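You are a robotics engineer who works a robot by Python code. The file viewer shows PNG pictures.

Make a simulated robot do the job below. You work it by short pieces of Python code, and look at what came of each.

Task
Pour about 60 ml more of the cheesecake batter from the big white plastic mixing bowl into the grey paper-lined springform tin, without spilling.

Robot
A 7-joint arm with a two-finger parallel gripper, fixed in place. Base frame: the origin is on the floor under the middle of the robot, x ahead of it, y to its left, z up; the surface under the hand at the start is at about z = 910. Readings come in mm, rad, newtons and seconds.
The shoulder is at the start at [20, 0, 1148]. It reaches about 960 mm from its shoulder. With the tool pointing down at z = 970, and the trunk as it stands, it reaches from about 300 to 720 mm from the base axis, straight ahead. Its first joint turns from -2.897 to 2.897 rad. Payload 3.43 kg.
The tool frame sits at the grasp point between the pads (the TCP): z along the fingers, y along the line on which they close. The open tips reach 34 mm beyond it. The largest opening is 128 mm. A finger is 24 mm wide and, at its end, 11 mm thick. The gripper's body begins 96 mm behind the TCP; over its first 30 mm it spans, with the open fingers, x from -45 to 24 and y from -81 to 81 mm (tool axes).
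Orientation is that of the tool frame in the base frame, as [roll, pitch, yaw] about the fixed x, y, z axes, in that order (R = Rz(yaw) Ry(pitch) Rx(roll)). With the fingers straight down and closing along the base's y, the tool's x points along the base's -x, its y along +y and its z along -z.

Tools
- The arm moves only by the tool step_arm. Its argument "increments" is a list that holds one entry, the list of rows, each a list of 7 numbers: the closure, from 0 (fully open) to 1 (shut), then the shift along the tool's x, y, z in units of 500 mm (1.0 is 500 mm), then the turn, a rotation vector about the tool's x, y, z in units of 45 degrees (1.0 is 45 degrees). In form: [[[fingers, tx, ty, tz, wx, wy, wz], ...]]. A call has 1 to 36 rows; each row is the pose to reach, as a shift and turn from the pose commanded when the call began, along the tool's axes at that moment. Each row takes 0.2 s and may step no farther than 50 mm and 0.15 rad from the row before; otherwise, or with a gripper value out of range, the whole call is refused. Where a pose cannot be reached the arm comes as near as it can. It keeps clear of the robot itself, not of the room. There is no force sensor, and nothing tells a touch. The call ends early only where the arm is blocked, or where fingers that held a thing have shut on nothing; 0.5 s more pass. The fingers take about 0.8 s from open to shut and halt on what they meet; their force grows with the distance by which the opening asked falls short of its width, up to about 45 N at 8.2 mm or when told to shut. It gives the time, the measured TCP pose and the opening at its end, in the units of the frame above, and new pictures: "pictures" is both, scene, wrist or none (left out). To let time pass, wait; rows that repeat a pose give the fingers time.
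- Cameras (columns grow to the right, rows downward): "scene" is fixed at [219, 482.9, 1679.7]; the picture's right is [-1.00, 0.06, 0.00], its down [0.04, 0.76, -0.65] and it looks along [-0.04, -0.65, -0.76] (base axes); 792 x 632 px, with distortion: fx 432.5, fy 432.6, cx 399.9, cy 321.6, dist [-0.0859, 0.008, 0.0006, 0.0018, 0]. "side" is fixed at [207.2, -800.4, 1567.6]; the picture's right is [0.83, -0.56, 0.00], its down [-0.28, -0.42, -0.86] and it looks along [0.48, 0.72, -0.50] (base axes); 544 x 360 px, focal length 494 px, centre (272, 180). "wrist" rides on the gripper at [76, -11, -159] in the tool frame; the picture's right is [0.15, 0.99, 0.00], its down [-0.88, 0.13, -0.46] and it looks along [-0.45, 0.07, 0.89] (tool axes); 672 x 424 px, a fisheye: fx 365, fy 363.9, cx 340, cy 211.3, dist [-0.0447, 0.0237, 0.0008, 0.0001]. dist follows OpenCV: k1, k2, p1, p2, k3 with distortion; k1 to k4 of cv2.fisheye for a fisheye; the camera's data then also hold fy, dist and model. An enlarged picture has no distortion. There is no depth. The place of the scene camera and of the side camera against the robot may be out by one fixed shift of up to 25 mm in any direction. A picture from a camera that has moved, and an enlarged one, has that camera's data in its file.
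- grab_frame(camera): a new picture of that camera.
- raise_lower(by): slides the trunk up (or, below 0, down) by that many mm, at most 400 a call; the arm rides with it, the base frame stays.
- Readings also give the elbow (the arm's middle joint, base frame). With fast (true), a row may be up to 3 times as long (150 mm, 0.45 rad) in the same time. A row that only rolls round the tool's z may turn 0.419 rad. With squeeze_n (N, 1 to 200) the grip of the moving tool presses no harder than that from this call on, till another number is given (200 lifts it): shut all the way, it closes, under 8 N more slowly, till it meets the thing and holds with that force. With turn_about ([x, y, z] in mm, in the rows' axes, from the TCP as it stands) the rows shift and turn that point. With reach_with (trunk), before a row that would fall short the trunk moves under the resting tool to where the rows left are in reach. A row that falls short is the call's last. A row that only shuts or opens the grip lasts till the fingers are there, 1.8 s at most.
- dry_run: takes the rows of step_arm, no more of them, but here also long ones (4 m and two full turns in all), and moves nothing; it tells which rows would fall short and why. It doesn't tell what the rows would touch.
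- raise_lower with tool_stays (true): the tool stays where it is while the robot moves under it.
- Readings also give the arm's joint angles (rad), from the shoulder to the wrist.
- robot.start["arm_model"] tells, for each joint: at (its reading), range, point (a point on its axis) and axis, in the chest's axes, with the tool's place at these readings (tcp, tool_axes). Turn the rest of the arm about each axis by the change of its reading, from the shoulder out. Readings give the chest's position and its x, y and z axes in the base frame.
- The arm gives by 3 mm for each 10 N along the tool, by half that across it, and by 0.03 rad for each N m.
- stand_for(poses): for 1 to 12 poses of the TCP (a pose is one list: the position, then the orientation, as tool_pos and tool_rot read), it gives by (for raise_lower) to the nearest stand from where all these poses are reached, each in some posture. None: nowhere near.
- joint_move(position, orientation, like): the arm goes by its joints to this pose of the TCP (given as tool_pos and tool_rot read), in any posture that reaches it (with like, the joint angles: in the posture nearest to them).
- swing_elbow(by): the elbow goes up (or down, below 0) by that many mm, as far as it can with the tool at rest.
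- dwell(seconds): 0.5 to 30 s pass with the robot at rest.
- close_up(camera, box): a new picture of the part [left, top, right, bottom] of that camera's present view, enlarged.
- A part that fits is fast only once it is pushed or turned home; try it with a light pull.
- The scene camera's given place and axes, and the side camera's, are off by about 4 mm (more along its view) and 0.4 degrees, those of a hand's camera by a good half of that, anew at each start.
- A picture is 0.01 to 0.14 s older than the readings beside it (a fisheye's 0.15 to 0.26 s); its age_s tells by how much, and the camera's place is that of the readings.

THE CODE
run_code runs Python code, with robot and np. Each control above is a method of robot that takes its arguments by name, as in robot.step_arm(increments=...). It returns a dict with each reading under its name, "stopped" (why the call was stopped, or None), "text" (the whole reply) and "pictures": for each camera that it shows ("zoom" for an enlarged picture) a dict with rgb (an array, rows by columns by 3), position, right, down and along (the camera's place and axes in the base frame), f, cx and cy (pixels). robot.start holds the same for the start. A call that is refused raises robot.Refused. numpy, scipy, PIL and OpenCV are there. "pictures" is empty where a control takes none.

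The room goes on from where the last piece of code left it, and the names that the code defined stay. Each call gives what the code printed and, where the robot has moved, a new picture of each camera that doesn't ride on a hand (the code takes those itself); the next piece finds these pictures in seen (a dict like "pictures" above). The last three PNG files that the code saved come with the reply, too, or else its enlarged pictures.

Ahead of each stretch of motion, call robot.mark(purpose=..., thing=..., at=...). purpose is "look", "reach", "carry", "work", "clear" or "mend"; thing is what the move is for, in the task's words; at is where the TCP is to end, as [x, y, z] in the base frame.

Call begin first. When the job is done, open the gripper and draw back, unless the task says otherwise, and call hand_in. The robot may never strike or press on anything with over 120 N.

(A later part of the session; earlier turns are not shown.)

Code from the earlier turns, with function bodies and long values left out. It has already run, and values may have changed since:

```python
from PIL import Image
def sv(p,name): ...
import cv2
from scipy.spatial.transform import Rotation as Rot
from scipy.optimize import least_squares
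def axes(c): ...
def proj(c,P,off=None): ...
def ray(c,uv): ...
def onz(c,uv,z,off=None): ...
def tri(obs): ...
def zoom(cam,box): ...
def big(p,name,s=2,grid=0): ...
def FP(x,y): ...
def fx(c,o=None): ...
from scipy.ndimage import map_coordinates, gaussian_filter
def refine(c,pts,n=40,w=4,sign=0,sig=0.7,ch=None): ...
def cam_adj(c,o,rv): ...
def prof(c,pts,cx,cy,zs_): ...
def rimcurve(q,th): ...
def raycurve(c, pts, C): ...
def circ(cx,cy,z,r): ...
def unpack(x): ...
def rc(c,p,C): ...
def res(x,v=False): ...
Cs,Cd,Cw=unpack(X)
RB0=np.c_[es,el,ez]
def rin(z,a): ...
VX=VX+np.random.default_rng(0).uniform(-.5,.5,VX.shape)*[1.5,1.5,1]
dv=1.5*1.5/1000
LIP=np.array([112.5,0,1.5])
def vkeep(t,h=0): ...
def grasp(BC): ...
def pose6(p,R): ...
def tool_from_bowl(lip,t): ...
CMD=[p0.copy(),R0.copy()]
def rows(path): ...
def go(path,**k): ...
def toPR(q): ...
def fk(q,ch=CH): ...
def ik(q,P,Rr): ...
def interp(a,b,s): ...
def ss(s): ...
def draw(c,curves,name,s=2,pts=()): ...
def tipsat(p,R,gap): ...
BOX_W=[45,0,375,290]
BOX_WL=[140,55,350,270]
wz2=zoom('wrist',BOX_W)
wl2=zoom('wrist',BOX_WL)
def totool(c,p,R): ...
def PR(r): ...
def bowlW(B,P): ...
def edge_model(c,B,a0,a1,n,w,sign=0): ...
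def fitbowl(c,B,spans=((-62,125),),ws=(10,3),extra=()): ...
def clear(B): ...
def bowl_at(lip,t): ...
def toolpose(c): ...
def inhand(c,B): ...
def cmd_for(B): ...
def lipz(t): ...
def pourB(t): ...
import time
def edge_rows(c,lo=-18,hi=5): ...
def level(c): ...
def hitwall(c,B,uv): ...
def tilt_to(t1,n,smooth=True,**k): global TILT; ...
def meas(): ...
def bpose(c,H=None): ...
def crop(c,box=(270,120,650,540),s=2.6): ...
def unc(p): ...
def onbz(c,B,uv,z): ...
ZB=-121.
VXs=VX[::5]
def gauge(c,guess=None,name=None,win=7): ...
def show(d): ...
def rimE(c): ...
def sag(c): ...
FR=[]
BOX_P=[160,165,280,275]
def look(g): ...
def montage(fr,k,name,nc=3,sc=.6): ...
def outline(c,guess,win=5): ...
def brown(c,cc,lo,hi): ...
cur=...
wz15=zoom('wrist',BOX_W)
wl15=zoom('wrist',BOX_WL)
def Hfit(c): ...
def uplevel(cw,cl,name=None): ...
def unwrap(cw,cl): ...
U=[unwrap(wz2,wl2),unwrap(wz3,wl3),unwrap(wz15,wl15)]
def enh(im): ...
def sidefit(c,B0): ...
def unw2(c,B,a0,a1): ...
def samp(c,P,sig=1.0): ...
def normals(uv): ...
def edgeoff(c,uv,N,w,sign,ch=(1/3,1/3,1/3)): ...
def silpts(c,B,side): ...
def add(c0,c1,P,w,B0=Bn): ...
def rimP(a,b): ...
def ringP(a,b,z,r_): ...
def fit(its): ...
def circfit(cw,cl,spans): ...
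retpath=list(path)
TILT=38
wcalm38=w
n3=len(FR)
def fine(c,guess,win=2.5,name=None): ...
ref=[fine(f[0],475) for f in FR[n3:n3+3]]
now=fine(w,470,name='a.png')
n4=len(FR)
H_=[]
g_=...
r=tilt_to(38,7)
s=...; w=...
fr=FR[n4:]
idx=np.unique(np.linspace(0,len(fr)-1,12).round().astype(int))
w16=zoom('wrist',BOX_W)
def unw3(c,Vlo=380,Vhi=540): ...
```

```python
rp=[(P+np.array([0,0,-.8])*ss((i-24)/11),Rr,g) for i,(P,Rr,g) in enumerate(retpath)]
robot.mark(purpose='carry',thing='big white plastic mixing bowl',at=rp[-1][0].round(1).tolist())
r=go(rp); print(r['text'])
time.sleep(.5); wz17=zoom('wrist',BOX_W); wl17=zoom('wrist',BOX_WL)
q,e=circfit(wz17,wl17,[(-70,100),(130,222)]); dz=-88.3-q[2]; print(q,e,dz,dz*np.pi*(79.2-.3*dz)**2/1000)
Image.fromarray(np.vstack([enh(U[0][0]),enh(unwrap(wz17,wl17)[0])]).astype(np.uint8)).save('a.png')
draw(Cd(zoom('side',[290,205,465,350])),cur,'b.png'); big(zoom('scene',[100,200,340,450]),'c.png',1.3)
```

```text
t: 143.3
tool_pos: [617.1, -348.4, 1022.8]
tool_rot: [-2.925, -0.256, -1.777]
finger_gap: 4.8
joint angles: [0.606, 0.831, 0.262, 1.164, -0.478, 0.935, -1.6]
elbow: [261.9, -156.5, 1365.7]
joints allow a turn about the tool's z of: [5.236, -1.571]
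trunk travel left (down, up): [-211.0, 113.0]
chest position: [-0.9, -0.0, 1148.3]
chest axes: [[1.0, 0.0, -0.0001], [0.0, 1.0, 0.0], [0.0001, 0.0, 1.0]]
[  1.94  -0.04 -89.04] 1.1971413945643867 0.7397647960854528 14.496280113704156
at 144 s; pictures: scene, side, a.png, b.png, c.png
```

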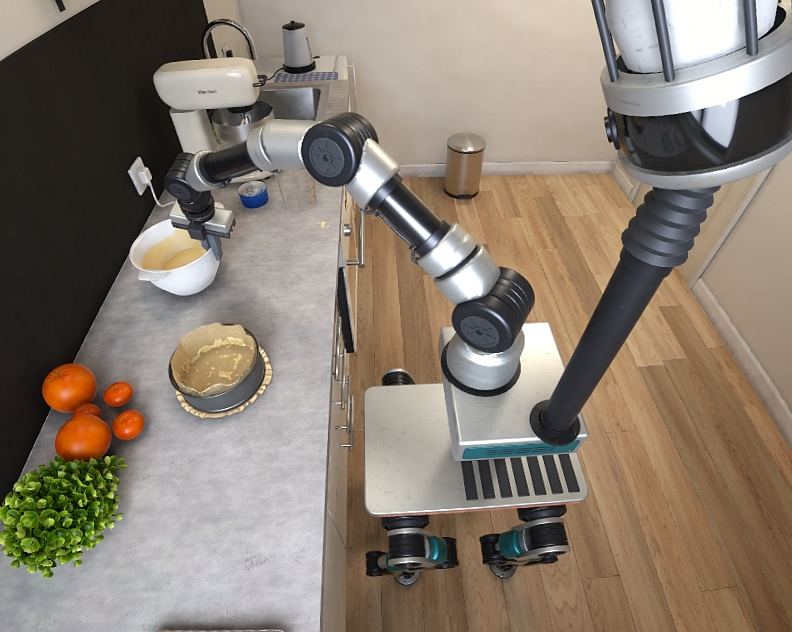

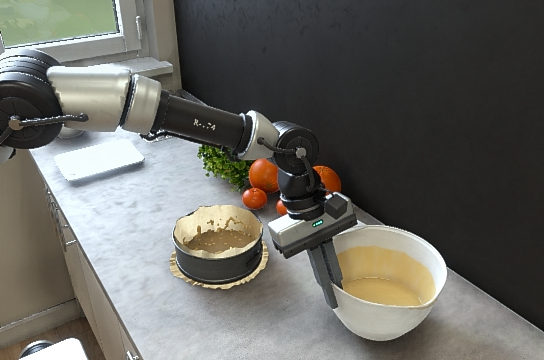

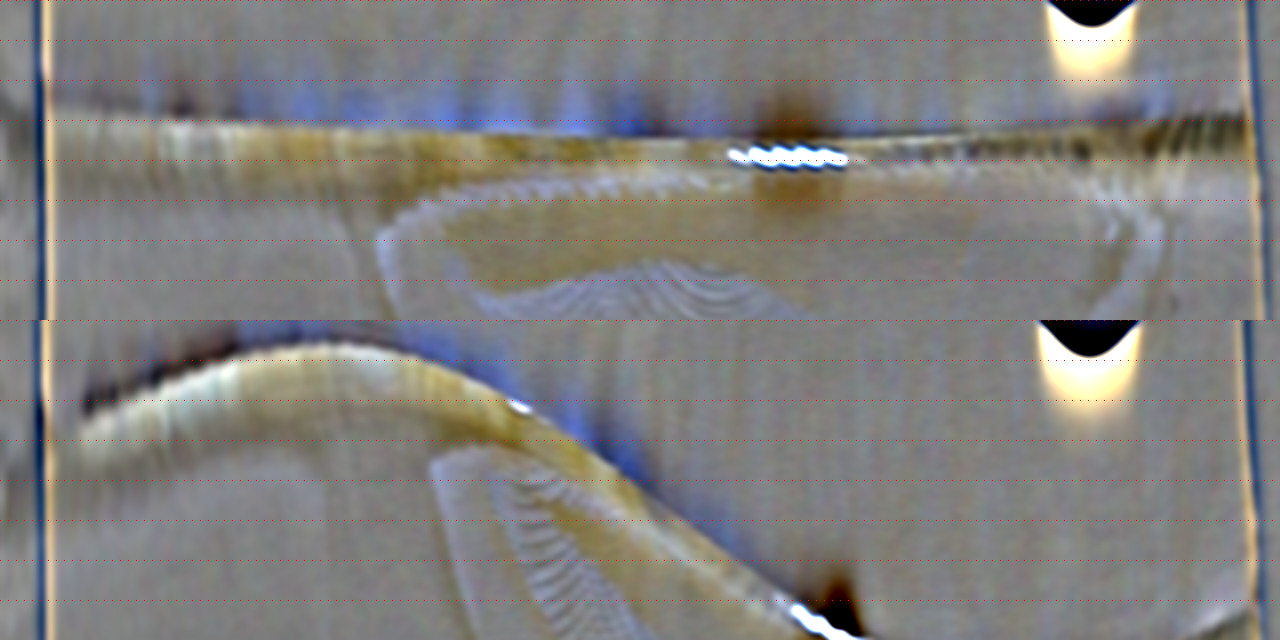

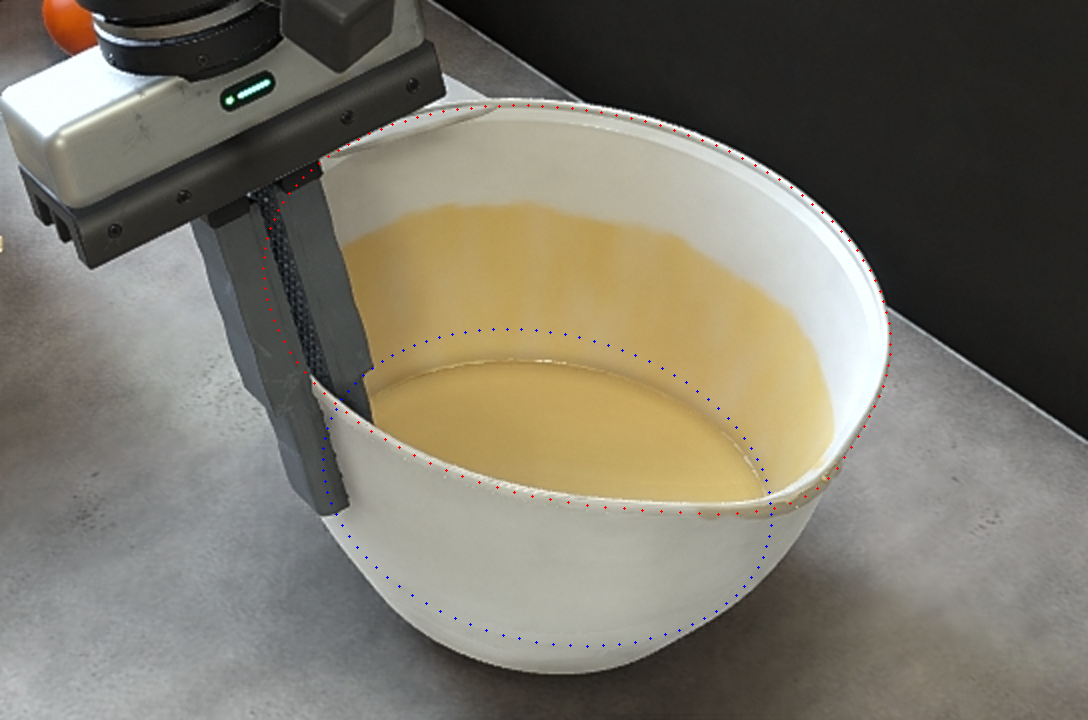

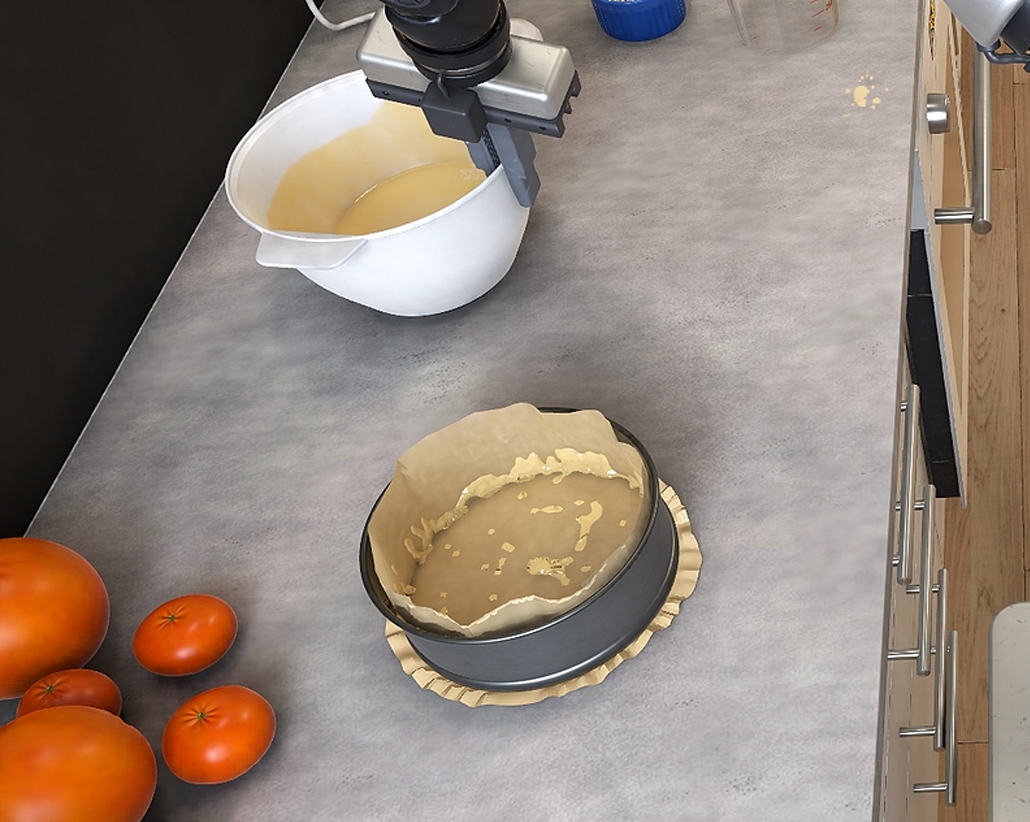

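```python
def planefit(cw,cl,q,spans=((-65,115),(135,222)),name=None):
    H,x=Hfit(cw); B=bpose(cl,H); A=np.radians(np.concatenate([np.arange(a,b,1.) for a,b in spans])); q=np.array(q,float)
    def mk(q):
        z=q[0]+0*A
        for _ in range(6): r_=rin(z,3+0*z); z=q[0]+r_*(q[1]*np.cos(A)+q[2]*np.sin(A))
        return bowlW(B,np.c_[r_*np.cos(A),r_*np.sin(A)-.62,z])
    for w in (12,4,3):
        uv=proj(cl,mk(q)); N=uv-proj(cl,bowlW(B,np.array([[0,0,q[0]]])))[0]; N/=np.linalg.norm(N,axis=1)[:,None]
        d=edgeoff(cl,uv,N,w,1,ch=(-.6,0,1)); r=least_squares(lambda k:((proj(cl,mk(k))-uv)*N).sum(1)-d,q,loss='soft_l1',f_scale=.3); q=r.x
    if name: draw(cl,[(mk(q),(255,0,0))],name,1.5)
    return q.round(3).tolist(),round(float(np.median(abs(r.fun))),2),round((VX[:,2]<q[0]+VX[:,:2]@q[1:]).sum()*dv,1)
print(planefit(wz2,wl2,[-88.3,0,0])); print(planefit(wz15,wl15,[-90.6,0,0])); print(planefit(wz17,wl17,[-92,.11,0],name='a.png'))
```

```text
([-88.333, -0.001, -0.0], 0.5, np.float64(520.1))
([-90.474, 0.004, -0.003], 0.56, np.float64(477.7))
([-91.764, 0.108, -0.006], 0.53, np.float64(457.9))
at 144 s; pictures: a.png
```

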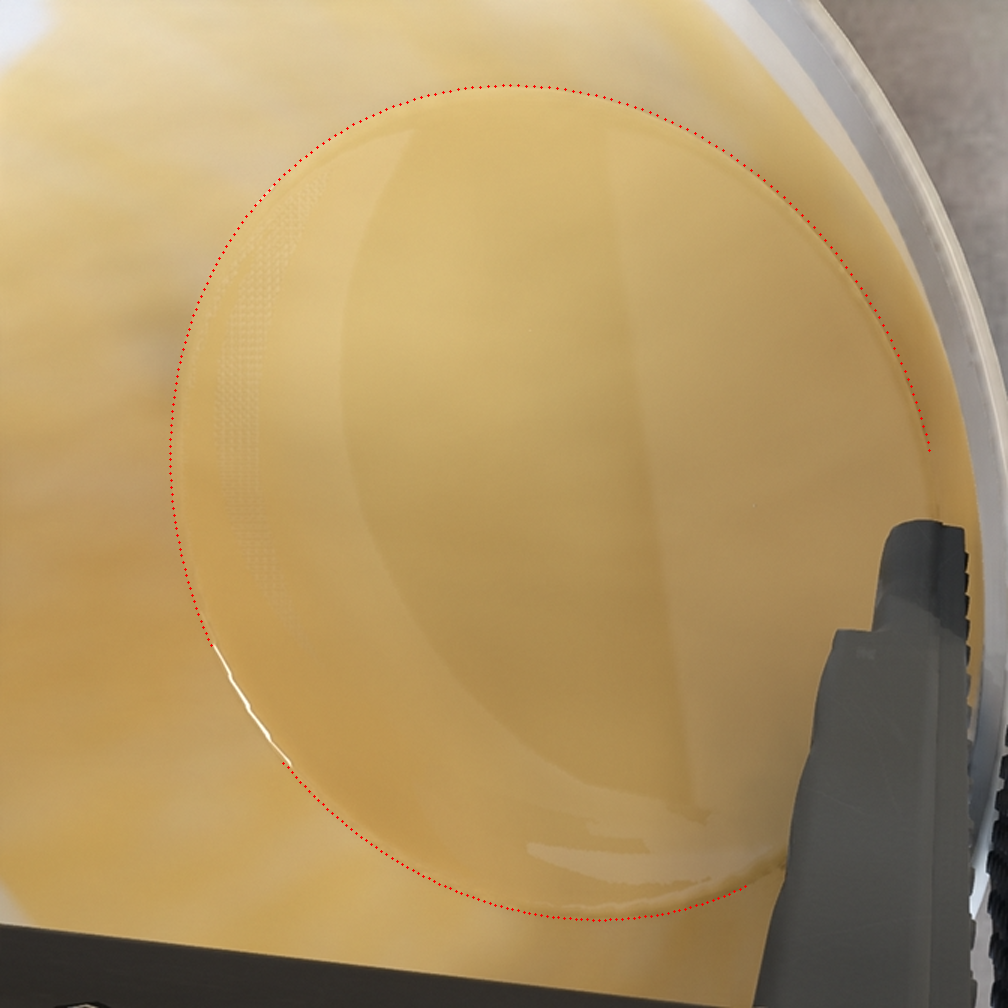

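```python
Pa,Ra=CMD[0].copy(),CMD[1].copy(); Pe=Pa-150*Ra[:,2]+np.array([-70,15,25])
c1=Pa-70*Ra[:,2]; c2=Pa-135*Ra[:,2]; n=11; path=[(Pa,Ra,.68)]
for i in range(1,n+1):
    s=ss(i/n); path.append(((1-s)**3*Pa+3*(1-s)**2*s*c1+3*(1-s)*s*s*c2+s**3*Pe,Ra,.68*(1-ss((i/n-.1)/.8))))
robot.mark(purpose='clear',thing='big white plastic mixing bowl',at=Pe.round(1).tolist())
r=go(path); print(r['text'])
draw(Cd(zoom('side',[290,205,465,350])),cur[:1],'a.png'); big(zoom('scene',[100,190,340,450]),'b.png',1.3); big(zoom('side',[155,195,285,295]),'c.png')
```

```text
t: 147.4
tool_pos: [525.5, -291.1, 1188.3]
tool_rot: [-2.945, -0.262, -1.781]
finger_gap: 125.7
joint angles: [0.654, 0.401, 0.307, 1.403, -0.372, 1.131, -1.649]
elbow: [160.3, -97.7, 1464.3]
joints allow a turn about the tool's z of: [5.411, -1.571]
trunk travel left (down, up): [-211.0, 113.0]
chest position: [-0.9, -0.0, 1148.2]
chest axes: [[1.0, 0.0, 0.0], [0.0, 1.0, 0.0], [0.0, 0.0, 1.0]]
at 147 s; pictures: scene, side, a.png, b.png, c.png
```

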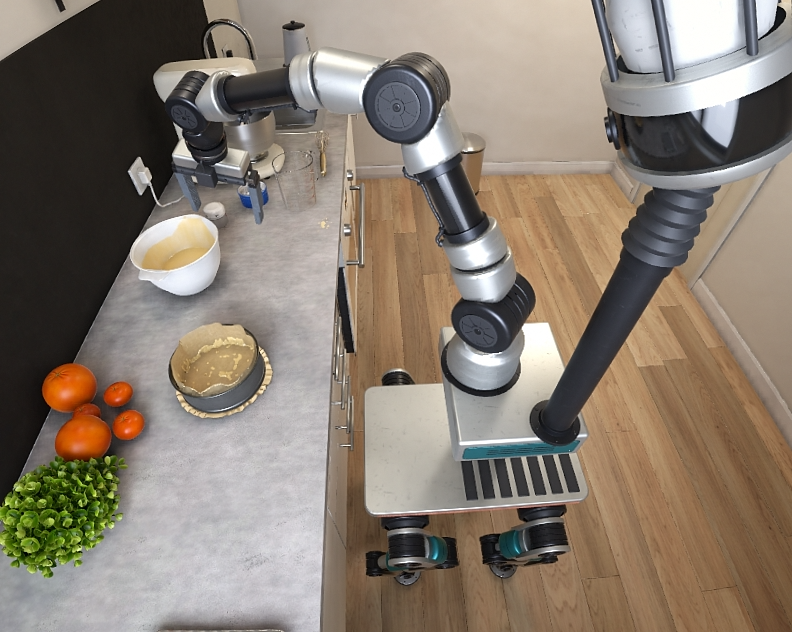

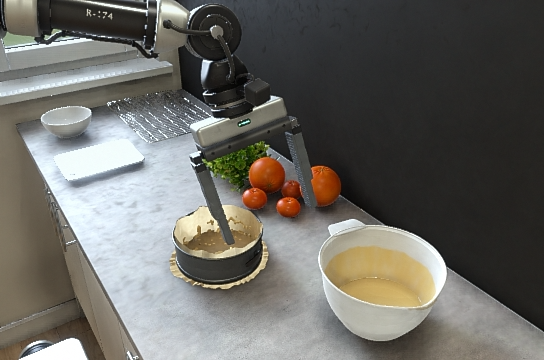

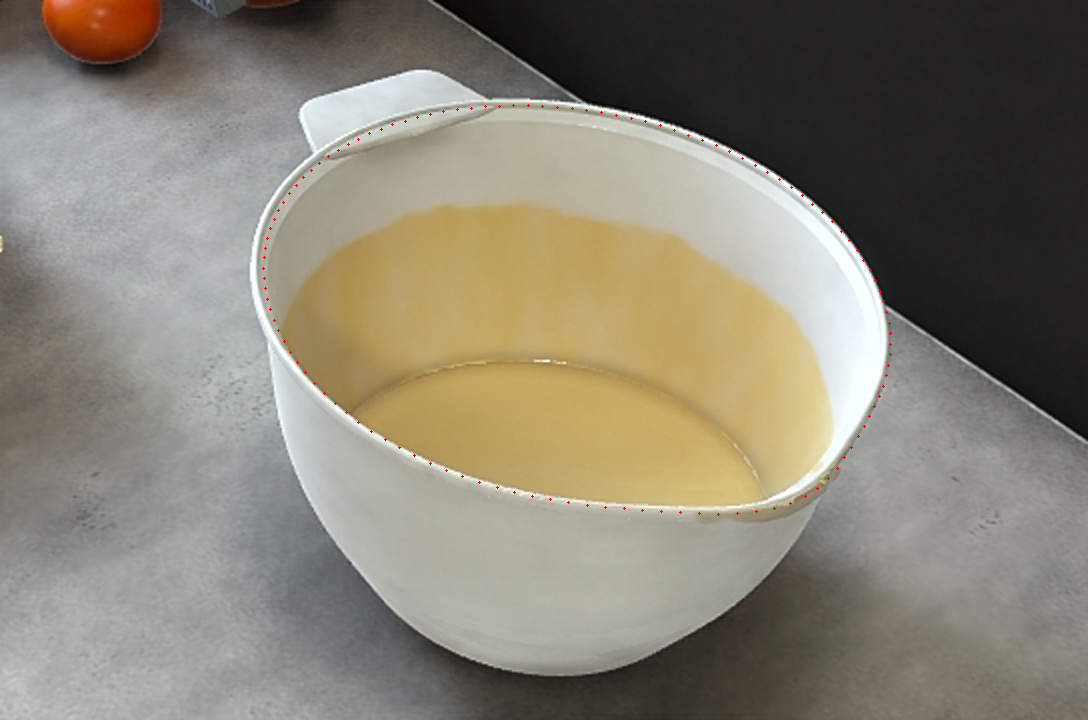

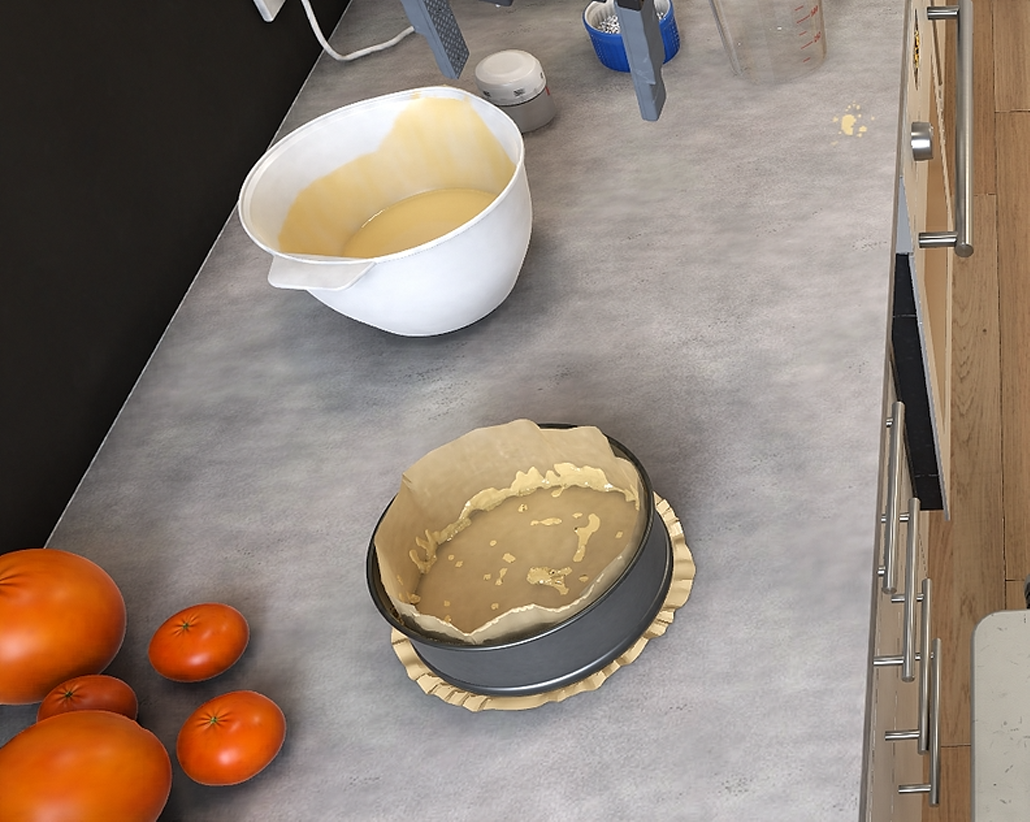

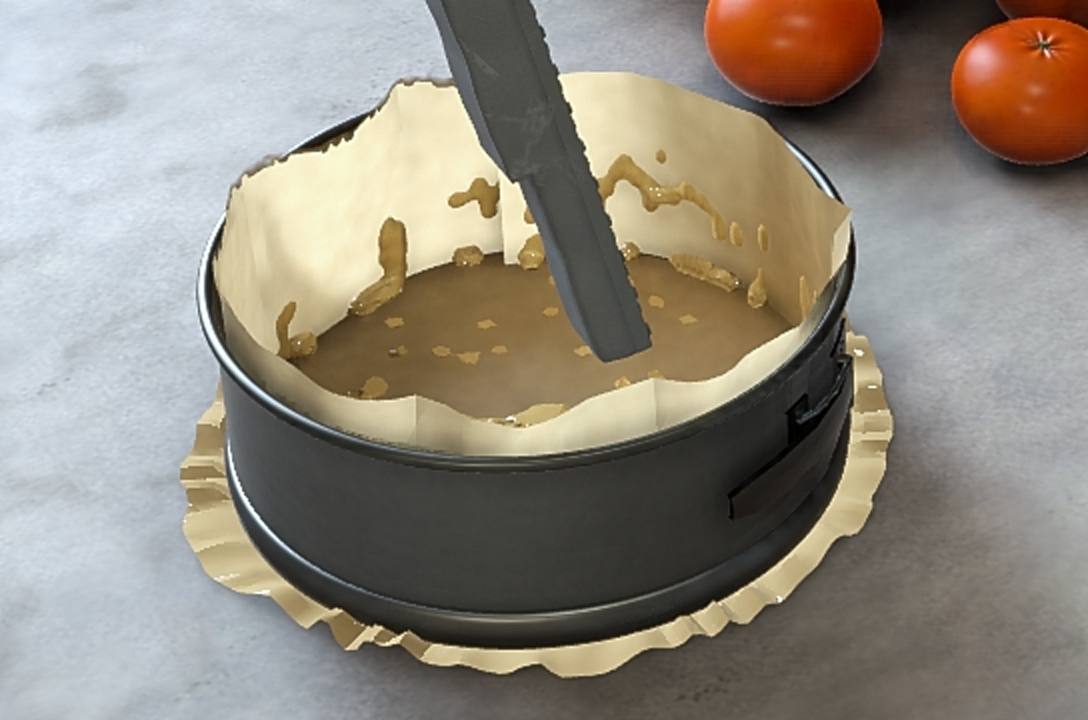

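Request:
hand_in()

```text
Handed in.
```

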